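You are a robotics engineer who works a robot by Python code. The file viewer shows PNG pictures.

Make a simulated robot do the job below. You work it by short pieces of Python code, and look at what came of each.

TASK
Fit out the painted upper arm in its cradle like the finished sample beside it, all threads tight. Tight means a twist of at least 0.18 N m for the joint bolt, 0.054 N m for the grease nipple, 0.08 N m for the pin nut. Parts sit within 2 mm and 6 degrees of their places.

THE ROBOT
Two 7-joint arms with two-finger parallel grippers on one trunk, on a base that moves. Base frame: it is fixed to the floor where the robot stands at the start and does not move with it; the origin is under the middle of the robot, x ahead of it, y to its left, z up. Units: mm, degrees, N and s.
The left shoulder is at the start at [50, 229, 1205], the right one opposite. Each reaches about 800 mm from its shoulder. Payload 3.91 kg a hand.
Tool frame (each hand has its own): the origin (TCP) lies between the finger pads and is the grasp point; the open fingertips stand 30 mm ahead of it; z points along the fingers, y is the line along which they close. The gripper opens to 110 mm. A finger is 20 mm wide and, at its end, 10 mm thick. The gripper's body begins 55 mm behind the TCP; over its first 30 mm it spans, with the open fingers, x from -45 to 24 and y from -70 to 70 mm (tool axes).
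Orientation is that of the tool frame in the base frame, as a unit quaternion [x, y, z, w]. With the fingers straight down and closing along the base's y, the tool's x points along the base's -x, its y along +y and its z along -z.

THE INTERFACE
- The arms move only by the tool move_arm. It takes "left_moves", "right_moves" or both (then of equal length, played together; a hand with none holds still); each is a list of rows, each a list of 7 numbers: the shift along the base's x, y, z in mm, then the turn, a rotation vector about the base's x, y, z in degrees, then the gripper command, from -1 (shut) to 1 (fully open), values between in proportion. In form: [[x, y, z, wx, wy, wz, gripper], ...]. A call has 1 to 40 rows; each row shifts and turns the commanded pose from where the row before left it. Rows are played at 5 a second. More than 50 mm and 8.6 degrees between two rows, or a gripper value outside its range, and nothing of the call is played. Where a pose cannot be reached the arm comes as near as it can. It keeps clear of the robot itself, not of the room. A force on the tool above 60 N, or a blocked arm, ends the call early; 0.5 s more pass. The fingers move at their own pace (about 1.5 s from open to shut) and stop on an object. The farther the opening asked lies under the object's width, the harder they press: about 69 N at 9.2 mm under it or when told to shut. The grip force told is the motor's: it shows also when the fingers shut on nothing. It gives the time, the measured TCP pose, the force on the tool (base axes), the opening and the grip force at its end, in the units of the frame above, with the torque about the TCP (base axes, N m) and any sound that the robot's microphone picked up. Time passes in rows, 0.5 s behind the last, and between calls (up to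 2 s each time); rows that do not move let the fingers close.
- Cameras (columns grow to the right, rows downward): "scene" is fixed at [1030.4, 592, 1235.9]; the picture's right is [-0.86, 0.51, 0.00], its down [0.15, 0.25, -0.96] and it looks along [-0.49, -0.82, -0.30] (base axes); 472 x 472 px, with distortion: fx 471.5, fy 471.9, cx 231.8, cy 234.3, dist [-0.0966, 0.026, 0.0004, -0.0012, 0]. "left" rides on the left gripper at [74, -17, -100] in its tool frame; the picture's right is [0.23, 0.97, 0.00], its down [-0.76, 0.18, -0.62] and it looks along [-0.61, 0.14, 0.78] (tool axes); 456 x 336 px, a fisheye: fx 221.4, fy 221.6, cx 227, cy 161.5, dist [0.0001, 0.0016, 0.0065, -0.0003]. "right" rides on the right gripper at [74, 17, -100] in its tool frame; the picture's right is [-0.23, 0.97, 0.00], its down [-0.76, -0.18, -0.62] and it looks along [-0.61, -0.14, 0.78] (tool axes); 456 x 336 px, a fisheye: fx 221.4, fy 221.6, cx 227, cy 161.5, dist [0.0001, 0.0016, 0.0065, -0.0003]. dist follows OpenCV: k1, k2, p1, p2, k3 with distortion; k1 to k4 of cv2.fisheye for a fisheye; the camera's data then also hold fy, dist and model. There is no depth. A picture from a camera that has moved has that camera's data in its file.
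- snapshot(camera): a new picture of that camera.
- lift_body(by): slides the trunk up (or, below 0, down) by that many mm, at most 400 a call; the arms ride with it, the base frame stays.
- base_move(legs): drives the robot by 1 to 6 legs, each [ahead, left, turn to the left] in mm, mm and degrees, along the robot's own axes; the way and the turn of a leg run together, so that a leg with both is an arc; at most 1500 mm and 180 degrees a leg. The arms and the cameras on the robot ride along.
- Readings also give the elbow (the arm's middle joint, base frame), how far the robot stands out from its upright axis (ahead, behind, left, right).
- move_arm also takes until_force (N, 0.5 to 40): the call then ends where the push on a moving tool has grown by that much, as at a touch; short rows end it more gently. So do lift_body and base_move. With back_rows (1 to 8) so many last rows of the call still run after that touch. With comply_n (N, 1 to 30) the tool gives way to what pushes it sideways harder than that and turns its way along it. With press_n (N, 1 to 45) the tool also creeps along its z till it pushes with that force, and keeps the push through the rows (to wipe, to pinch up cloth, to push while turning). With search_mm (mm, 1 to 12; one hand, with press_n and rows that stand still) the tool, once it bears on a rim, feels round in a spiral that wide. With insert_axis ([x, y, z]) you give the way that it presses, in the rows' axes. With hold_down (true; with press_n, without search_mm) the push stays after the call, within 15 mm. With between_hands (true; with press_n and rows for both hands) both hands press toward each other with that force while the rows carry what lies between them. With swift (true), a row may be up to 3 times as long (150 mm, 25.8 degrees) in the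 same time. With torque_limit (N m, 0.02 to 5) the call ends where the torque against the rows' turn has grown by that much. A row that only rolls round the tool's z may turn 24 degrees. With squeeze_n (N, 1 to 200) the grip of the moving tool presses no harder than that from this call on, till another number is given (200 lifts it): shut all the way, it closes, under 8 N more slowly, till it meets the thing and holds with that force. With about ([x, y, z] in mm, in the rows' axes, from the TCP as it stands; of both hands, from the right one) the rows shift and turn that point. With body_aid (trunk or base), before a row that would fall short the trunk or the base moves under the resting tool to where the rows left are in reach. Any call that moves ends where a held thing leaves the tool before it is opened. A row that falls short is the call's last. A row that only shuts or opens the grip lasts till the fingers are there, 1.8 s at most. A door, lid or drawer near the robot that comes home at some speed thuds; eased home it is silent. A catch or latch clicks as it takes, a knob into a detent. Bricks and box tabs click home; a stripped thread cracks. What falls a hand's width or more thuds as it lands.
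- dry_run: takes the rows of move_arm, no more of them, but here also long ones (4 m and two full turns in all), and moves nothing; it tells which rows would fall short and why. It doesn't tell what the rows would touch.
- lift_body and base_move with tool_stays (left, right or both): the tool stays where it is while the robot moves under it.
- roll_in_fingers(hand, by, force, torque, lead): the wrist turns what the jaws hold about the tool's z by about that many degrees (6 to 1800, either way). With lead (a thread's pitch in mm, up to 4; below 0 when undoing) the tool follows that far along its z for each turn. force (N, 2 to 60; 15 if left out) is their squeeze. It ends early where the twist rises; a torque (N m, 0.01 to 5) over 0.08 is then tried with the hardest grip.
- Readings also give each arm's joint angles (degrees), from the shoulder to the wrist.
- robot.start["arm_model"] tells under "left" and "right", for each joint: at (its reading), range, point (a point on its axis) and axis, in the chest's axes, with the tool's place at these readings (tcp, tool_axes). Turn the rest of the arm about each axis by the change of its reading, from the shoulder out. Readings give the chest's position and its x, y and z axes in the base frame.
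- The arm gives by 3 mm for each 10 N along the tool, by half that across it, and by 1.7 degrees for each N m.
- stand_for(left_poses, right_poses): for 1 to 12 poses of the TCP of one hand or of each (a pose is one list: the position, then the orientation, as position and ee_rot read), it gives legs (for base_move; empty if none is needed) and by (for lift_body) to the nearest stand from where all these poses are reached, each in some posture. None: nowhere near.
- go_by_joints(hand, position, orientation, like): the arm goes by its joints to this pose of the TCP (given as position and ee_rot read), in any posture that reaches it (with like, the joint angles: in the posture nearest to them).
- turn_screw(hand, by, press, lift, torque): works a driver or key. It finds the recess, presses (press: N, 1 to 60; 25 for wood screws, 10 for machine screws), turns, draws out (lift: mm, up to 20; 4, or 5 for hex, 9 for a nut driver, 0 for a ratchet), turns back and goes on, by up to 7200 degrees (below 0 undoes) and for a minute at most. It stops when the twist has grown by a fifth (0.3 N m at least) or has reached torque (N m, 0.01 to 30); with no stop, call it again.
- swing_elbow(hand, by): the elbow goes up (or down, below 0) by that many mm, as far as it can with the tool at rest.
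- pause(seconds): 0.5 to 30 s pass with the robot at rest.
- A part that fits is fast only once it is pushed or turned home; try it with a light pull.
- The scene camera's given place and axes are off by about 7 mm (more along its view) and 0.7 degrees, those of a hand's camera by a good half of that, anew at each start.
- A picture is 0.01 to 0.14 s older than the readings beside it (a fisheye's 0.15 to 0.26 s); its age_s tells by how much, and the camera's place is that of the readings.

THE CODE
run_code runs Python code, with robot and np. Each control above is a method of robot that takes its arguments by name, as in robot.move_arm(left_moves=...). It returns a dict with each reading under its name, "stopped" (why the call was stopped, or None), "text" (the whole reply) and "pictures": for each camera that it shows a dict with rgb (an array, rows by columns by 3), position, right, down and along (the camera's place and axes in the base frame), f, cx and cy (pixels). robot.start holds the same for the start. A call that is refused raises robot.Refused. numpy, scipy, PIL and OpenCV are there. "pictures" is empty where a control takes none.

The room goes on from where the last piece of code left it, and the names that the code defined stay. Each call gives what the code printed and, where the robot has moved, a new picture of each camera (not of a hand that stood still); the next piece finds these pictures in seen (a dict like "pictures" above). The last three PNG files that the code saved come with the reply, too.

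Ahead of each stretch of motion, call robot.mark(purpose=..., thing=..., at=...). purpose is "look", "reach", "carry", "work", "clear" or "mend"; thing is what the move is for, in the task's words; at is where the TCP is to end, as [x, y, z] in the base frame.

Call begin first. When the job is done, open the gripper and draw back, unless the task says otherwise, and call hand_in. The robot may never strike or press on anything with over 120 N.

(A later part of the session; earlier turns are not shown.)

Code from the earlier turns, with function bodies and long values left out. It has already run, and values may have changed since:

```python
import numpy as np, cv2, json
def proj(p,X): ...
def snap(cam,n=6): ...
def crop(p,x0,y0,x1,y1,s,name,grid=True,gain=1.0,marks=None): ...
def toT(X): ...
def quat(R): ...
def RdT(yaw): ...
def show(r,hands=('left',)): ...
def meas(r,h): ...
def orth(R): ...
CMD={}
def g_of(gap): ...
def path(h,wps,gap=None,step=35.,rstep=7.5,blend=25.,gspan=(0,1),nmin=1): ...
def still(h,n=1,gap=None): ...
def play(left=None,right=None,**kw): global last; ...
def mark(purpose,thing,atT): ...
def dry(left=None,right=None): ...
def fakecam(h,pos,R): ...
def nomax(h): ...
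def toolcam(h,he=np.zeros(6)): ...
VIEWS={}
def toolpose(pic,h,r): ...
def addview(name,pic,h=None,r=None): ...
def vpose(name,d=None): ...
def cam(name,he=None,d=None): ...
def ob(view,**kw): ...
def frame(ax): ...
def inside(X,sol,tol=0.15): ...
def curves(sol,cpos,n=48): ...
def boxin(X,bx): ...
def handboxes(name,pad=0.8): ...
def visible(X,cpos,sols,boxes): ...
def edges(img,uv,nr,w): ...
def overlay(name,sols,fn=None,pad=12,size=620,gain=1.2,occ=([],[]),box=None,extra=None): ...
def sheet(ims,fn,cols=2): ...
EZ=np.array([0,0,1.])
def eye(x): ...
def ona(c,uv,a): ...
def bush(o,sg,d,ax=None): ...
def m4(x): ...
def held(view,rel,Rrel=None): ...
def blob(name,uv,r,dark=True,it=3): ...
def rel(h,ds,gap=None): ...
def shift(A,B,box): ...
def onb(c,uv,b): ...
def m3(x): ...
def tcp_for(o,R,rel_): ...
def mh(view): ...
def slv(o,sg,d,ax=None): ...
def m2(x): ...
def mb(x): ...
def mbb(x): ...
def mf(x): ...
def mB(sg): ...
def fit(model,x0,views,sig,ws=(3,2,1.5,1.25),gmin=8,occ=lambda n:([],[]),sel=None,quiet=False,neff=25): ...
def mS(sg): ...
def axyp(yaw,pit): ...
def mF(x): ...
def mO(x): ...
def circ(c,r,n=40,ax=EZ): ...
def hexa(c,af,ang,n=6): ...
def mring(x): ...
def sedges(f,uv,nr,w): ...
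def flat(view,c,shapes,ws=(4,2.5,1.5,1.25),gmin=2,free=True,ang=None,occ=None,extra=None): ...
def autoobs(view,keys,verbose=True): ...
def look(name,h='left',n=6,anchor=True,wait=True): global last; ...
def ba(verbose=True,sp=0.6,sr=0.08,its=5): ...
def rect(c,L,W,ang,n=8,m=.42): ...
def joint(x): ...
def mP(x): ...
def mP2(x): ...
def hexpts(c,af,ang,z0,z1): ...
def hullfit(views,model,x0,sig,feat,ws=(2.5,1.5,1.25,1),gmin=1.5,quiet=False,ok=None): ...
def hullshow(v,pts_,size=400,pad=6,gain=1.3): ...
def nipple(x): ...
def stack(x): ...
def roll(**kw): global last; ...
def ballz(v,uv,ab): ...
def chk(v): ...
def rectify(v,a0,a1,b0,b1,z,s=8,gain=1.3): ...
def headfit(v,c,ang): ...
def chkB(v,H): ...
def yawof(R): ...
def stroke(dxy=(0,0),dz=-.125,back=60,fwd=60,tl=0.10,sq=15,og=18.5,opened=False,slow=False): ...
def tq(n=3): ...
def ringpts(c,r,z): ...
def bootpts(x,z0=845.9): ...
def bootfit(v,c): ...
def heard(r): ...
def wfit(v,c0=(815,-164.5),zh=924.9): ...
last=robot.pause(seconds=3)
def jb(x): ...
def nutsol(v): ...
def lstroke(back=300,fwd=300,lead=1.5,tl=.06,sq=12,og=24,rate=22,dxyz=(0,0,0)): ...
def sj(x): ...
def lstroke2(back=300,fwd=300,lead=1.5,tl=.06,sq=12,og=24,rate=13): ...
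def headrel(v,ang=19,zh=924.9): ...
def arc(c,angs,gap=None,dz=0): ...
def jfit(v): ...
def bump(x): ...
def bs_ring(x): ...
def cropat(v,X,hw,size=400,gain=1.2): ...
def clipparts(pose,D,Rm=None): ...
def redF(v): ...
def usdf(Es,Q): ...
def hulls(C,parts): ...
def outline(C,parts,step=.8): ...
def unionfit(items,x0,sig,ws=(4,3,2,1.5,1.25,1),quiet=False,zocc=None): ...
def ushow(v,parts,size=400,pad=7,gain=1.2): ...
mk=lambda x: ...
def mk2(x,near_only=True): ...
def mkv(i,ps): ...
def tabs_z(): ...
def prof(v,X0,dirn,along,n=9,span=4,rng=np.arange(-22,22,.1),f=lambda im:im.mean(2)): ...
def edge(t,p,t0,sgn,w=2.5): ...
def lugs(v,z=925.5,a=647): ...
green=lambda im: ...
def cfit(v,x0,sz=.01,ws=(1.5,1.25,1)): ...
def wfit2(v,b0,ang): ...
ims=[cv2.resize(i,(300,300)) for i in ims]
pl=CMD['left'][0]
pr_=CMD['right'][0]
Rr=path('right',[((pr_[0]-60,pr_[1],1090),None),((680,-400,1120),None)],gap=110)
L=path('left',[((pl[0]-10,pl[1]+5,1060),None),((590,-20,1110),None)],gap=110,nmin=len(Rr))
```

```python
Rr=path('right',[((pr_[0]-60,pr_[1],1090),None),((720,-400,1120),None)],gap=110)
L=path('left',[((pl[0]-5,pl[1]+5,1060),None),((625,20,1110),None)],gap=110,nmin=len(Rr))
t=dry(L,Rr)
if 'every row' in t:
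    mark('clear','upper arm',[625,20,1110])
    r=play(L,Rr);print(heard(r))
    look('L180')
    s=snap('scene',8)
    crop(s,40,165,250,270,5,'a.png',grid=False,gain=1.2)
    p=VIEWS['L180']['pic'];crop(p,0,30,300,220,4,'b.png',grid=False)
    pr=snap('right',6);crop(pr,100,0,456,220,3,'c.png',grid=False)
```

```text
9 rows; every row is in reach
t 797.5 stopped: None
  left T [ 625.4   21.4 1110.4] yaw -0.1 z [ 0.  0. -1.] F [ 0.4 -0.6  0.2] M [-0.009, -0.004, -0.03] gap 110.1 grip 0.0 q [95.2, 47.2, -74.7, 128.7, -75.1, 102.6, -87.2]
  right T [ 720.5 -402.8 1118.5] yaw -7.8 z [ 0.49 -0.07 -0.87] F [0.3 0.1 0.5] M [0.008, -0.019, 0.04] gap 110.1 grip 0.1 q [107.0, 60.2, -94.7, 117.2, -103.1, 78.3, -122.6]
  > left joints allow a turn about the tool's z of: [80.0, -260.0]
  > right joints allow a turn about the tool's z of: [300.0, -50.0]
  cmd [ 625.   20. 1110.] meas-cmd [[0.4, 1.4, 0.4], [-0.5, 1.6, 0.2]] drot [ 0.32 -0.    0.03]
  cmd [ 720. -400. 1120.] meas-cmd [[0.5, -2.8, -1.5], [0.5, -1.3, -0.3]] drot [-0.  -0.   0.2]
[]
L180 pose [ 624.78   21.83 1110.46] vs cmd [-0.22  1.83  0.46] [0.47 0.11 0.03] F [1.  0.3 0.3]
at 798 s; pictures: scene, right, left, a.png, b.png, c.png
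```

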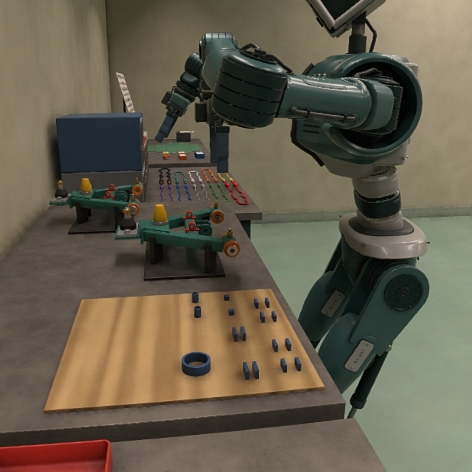

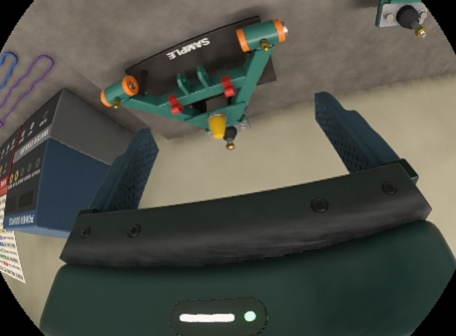

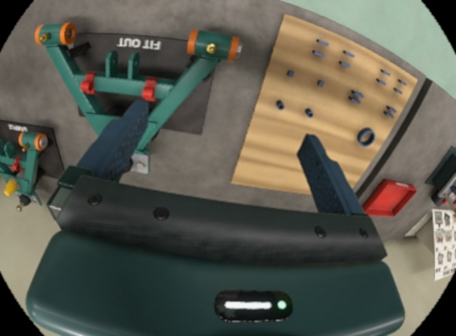

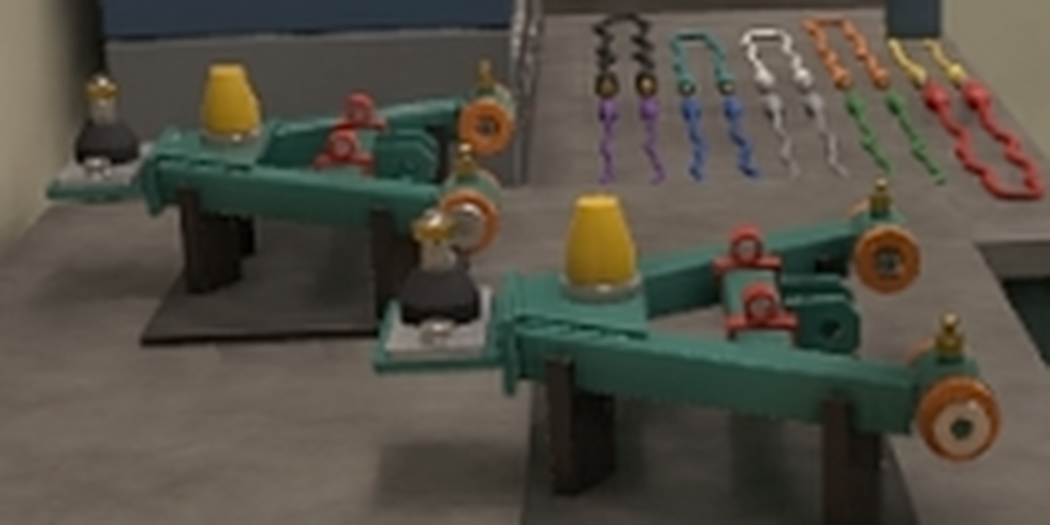

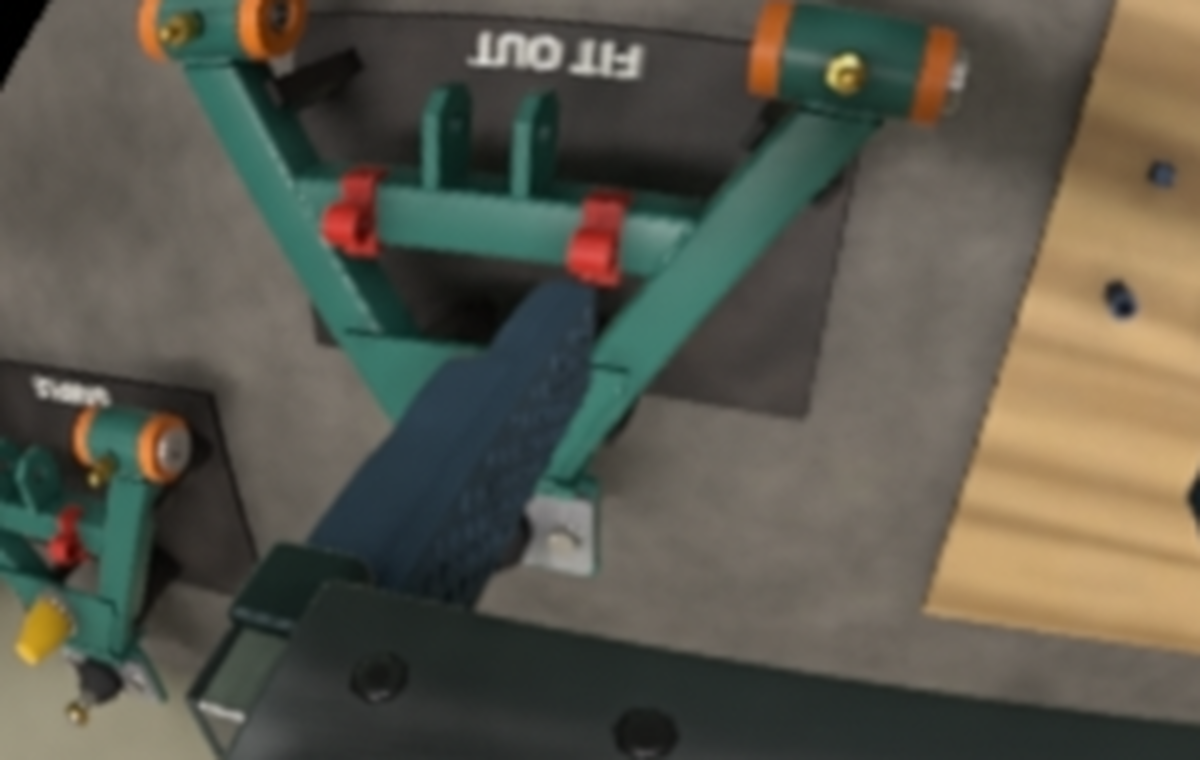

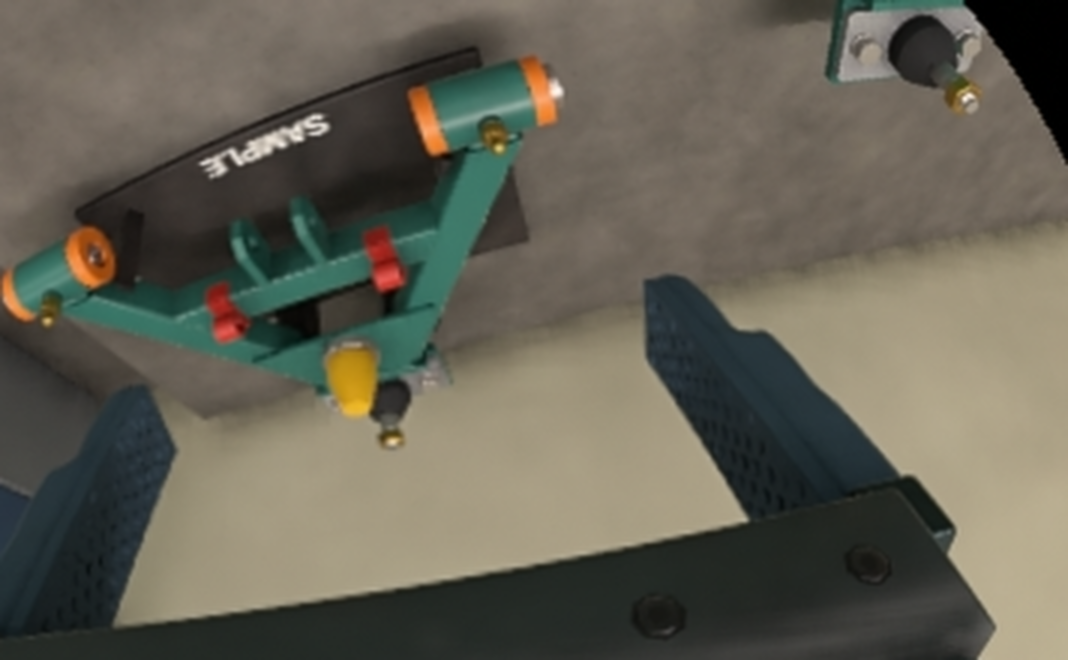

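```python
pl_=snap('left',10);pr=snap('right',10)
def cz(p,u,v,hw=36,s=400):
    im=p['rgb'];M=np.float32([[s/(2*hw),0,-(u-hw)*s/(2*hw)],[0,s/(2*hw),-(v-hw)*s/(2*hw)]])
    return cv2.warpAffine(im,M,(s,s),flags=cv2.INTER_LANCZOS4)
ims=[cz(pl_,55,35,26),cz(pl_,215,46,34),cz(pr,120,91,26),cz(pr,262,36,34),cz(pr,402,18,34),cz(VIEWS['L179']['pic'],325,40,42)]
sheet(ims,'a.png',cols=3)
```

```text
at 798 s; pictures: a.png
```

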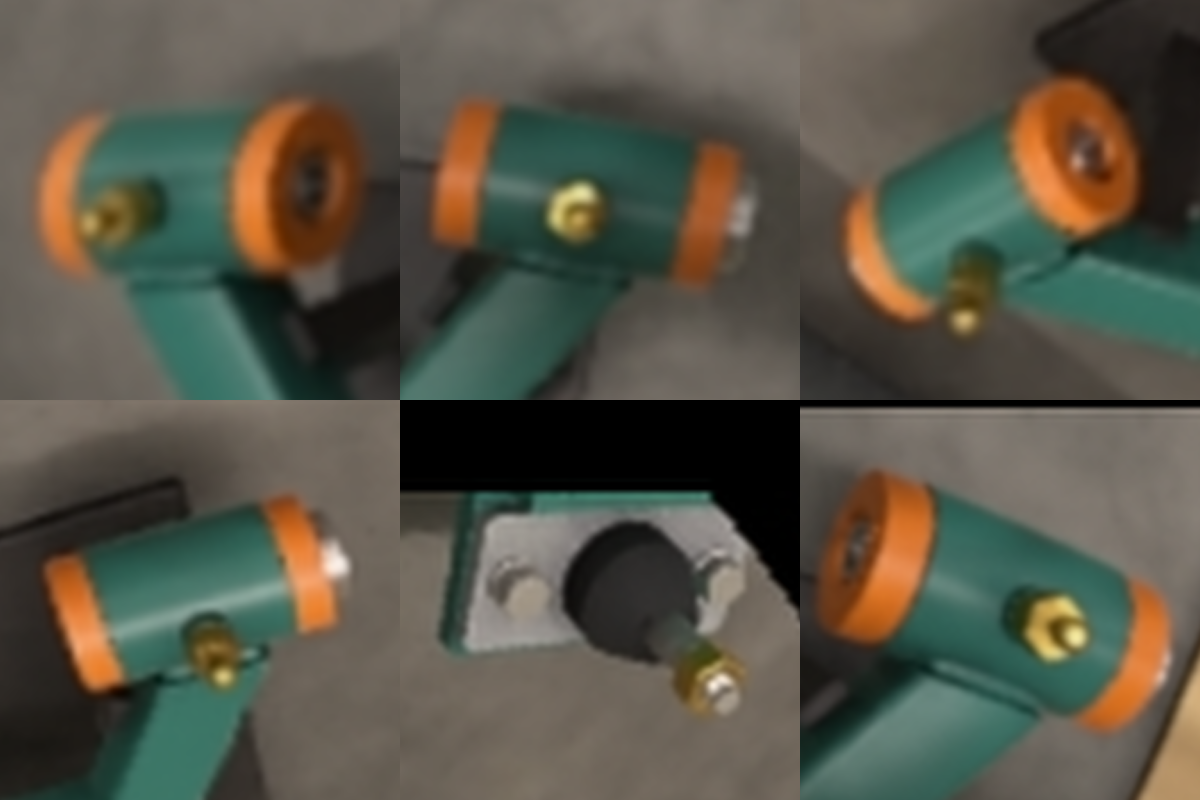

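```python
ims=[]
for v in ['L168','L171','L175','L179','L180']:
    try: ims.append(cv2.resize(cropat(v,[598,-254,915],45,size=400),(400,400)))
    except Exception as e: print(v,e)
ims.append(cv2.resize(VIEWS['L171']['pic']['rgb'],(400,400)))
sheet(ims,'a.png',cols=3)
```

```text
at 798 s; pictures: a.png
```

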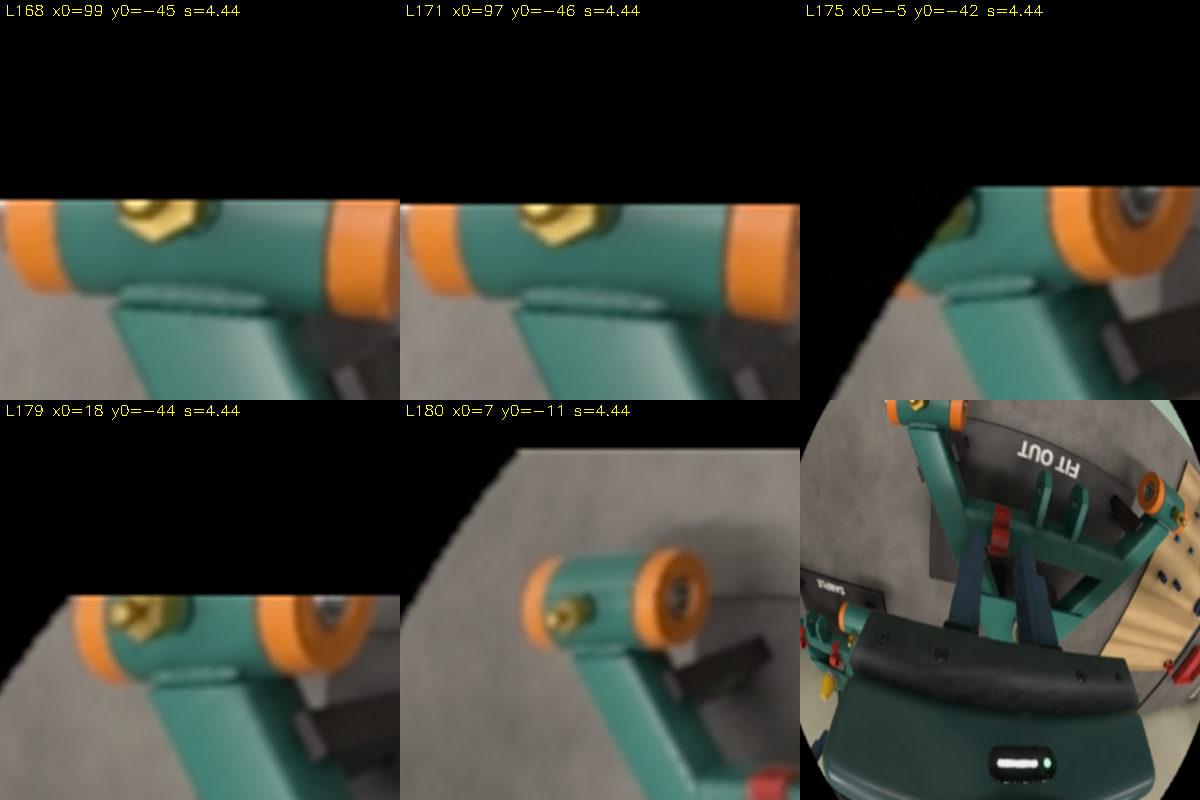

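```python
def rect_b(v,b,a0=598,z0=915,hw=22,s=400):
    C=cam(v);g=np.linspace(-hw,hw,s)
    A,Z=np.meshgrid(a0+g,z0-g)
    X=np.stack([A.ravel(),np.full(A.size,b),Z.ravel()],1)
    u=proj(C,X).reshape(s,s,2).astype(np.float32)
    im=cv2.remap(VIEWS[v]['pic']['rgb'],u[...,0],u[...,1],cv2.INTER_CUBIC)
    im=np.clip(255*(im/255.)**(1/1.4),0,255).astype(np.uint8)
    P_=vpose(v)[0]+vpose(v)[1]@np.array([74,-17,-100.])
    cv2.putText(im,'%s ang %.0f'%(v,np.degrees(np.arctan2(abs(P_[1]-b),P_[2]-z0))),(5,15),0,.5,(255,255,0),1)
    return im
ims=[rect_b('L175',-224),rect_b('L179',-224),rect_b('L180',-224),rect_b('L168',-32),rect_b('L171',-32),rect_b('L179',-32)]
sheet(ims,'a.png',cols=3)
p=VIEWS['L171']['pic'];crop(p,80,0,200,50,8,'b.png',grid=False)
```

```text
at 798 s; pictures: a.png, b.png
```

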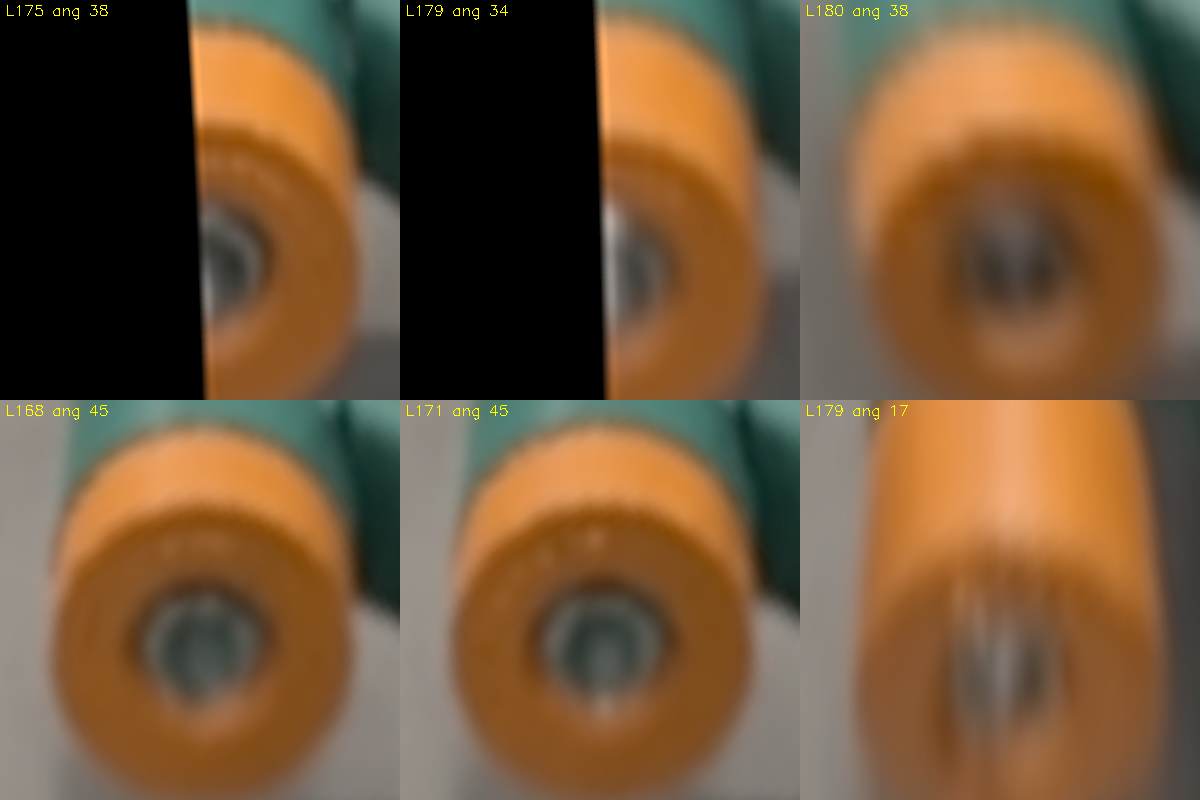

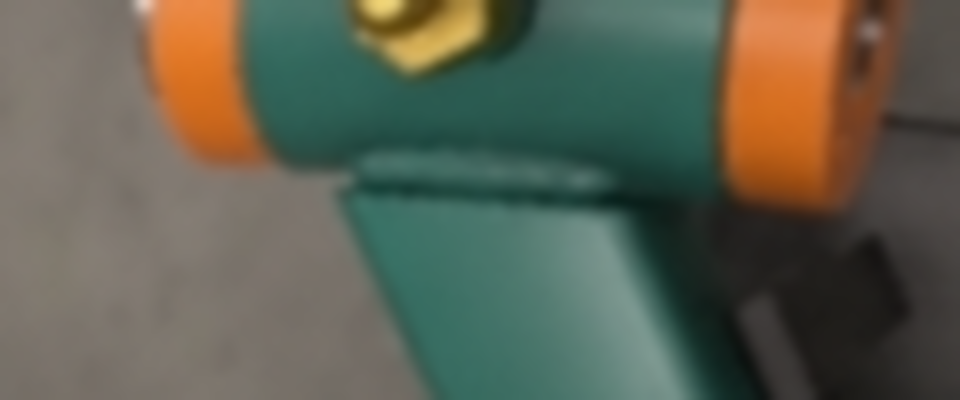

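Request:
hand_in()

```text
Handed in.
```

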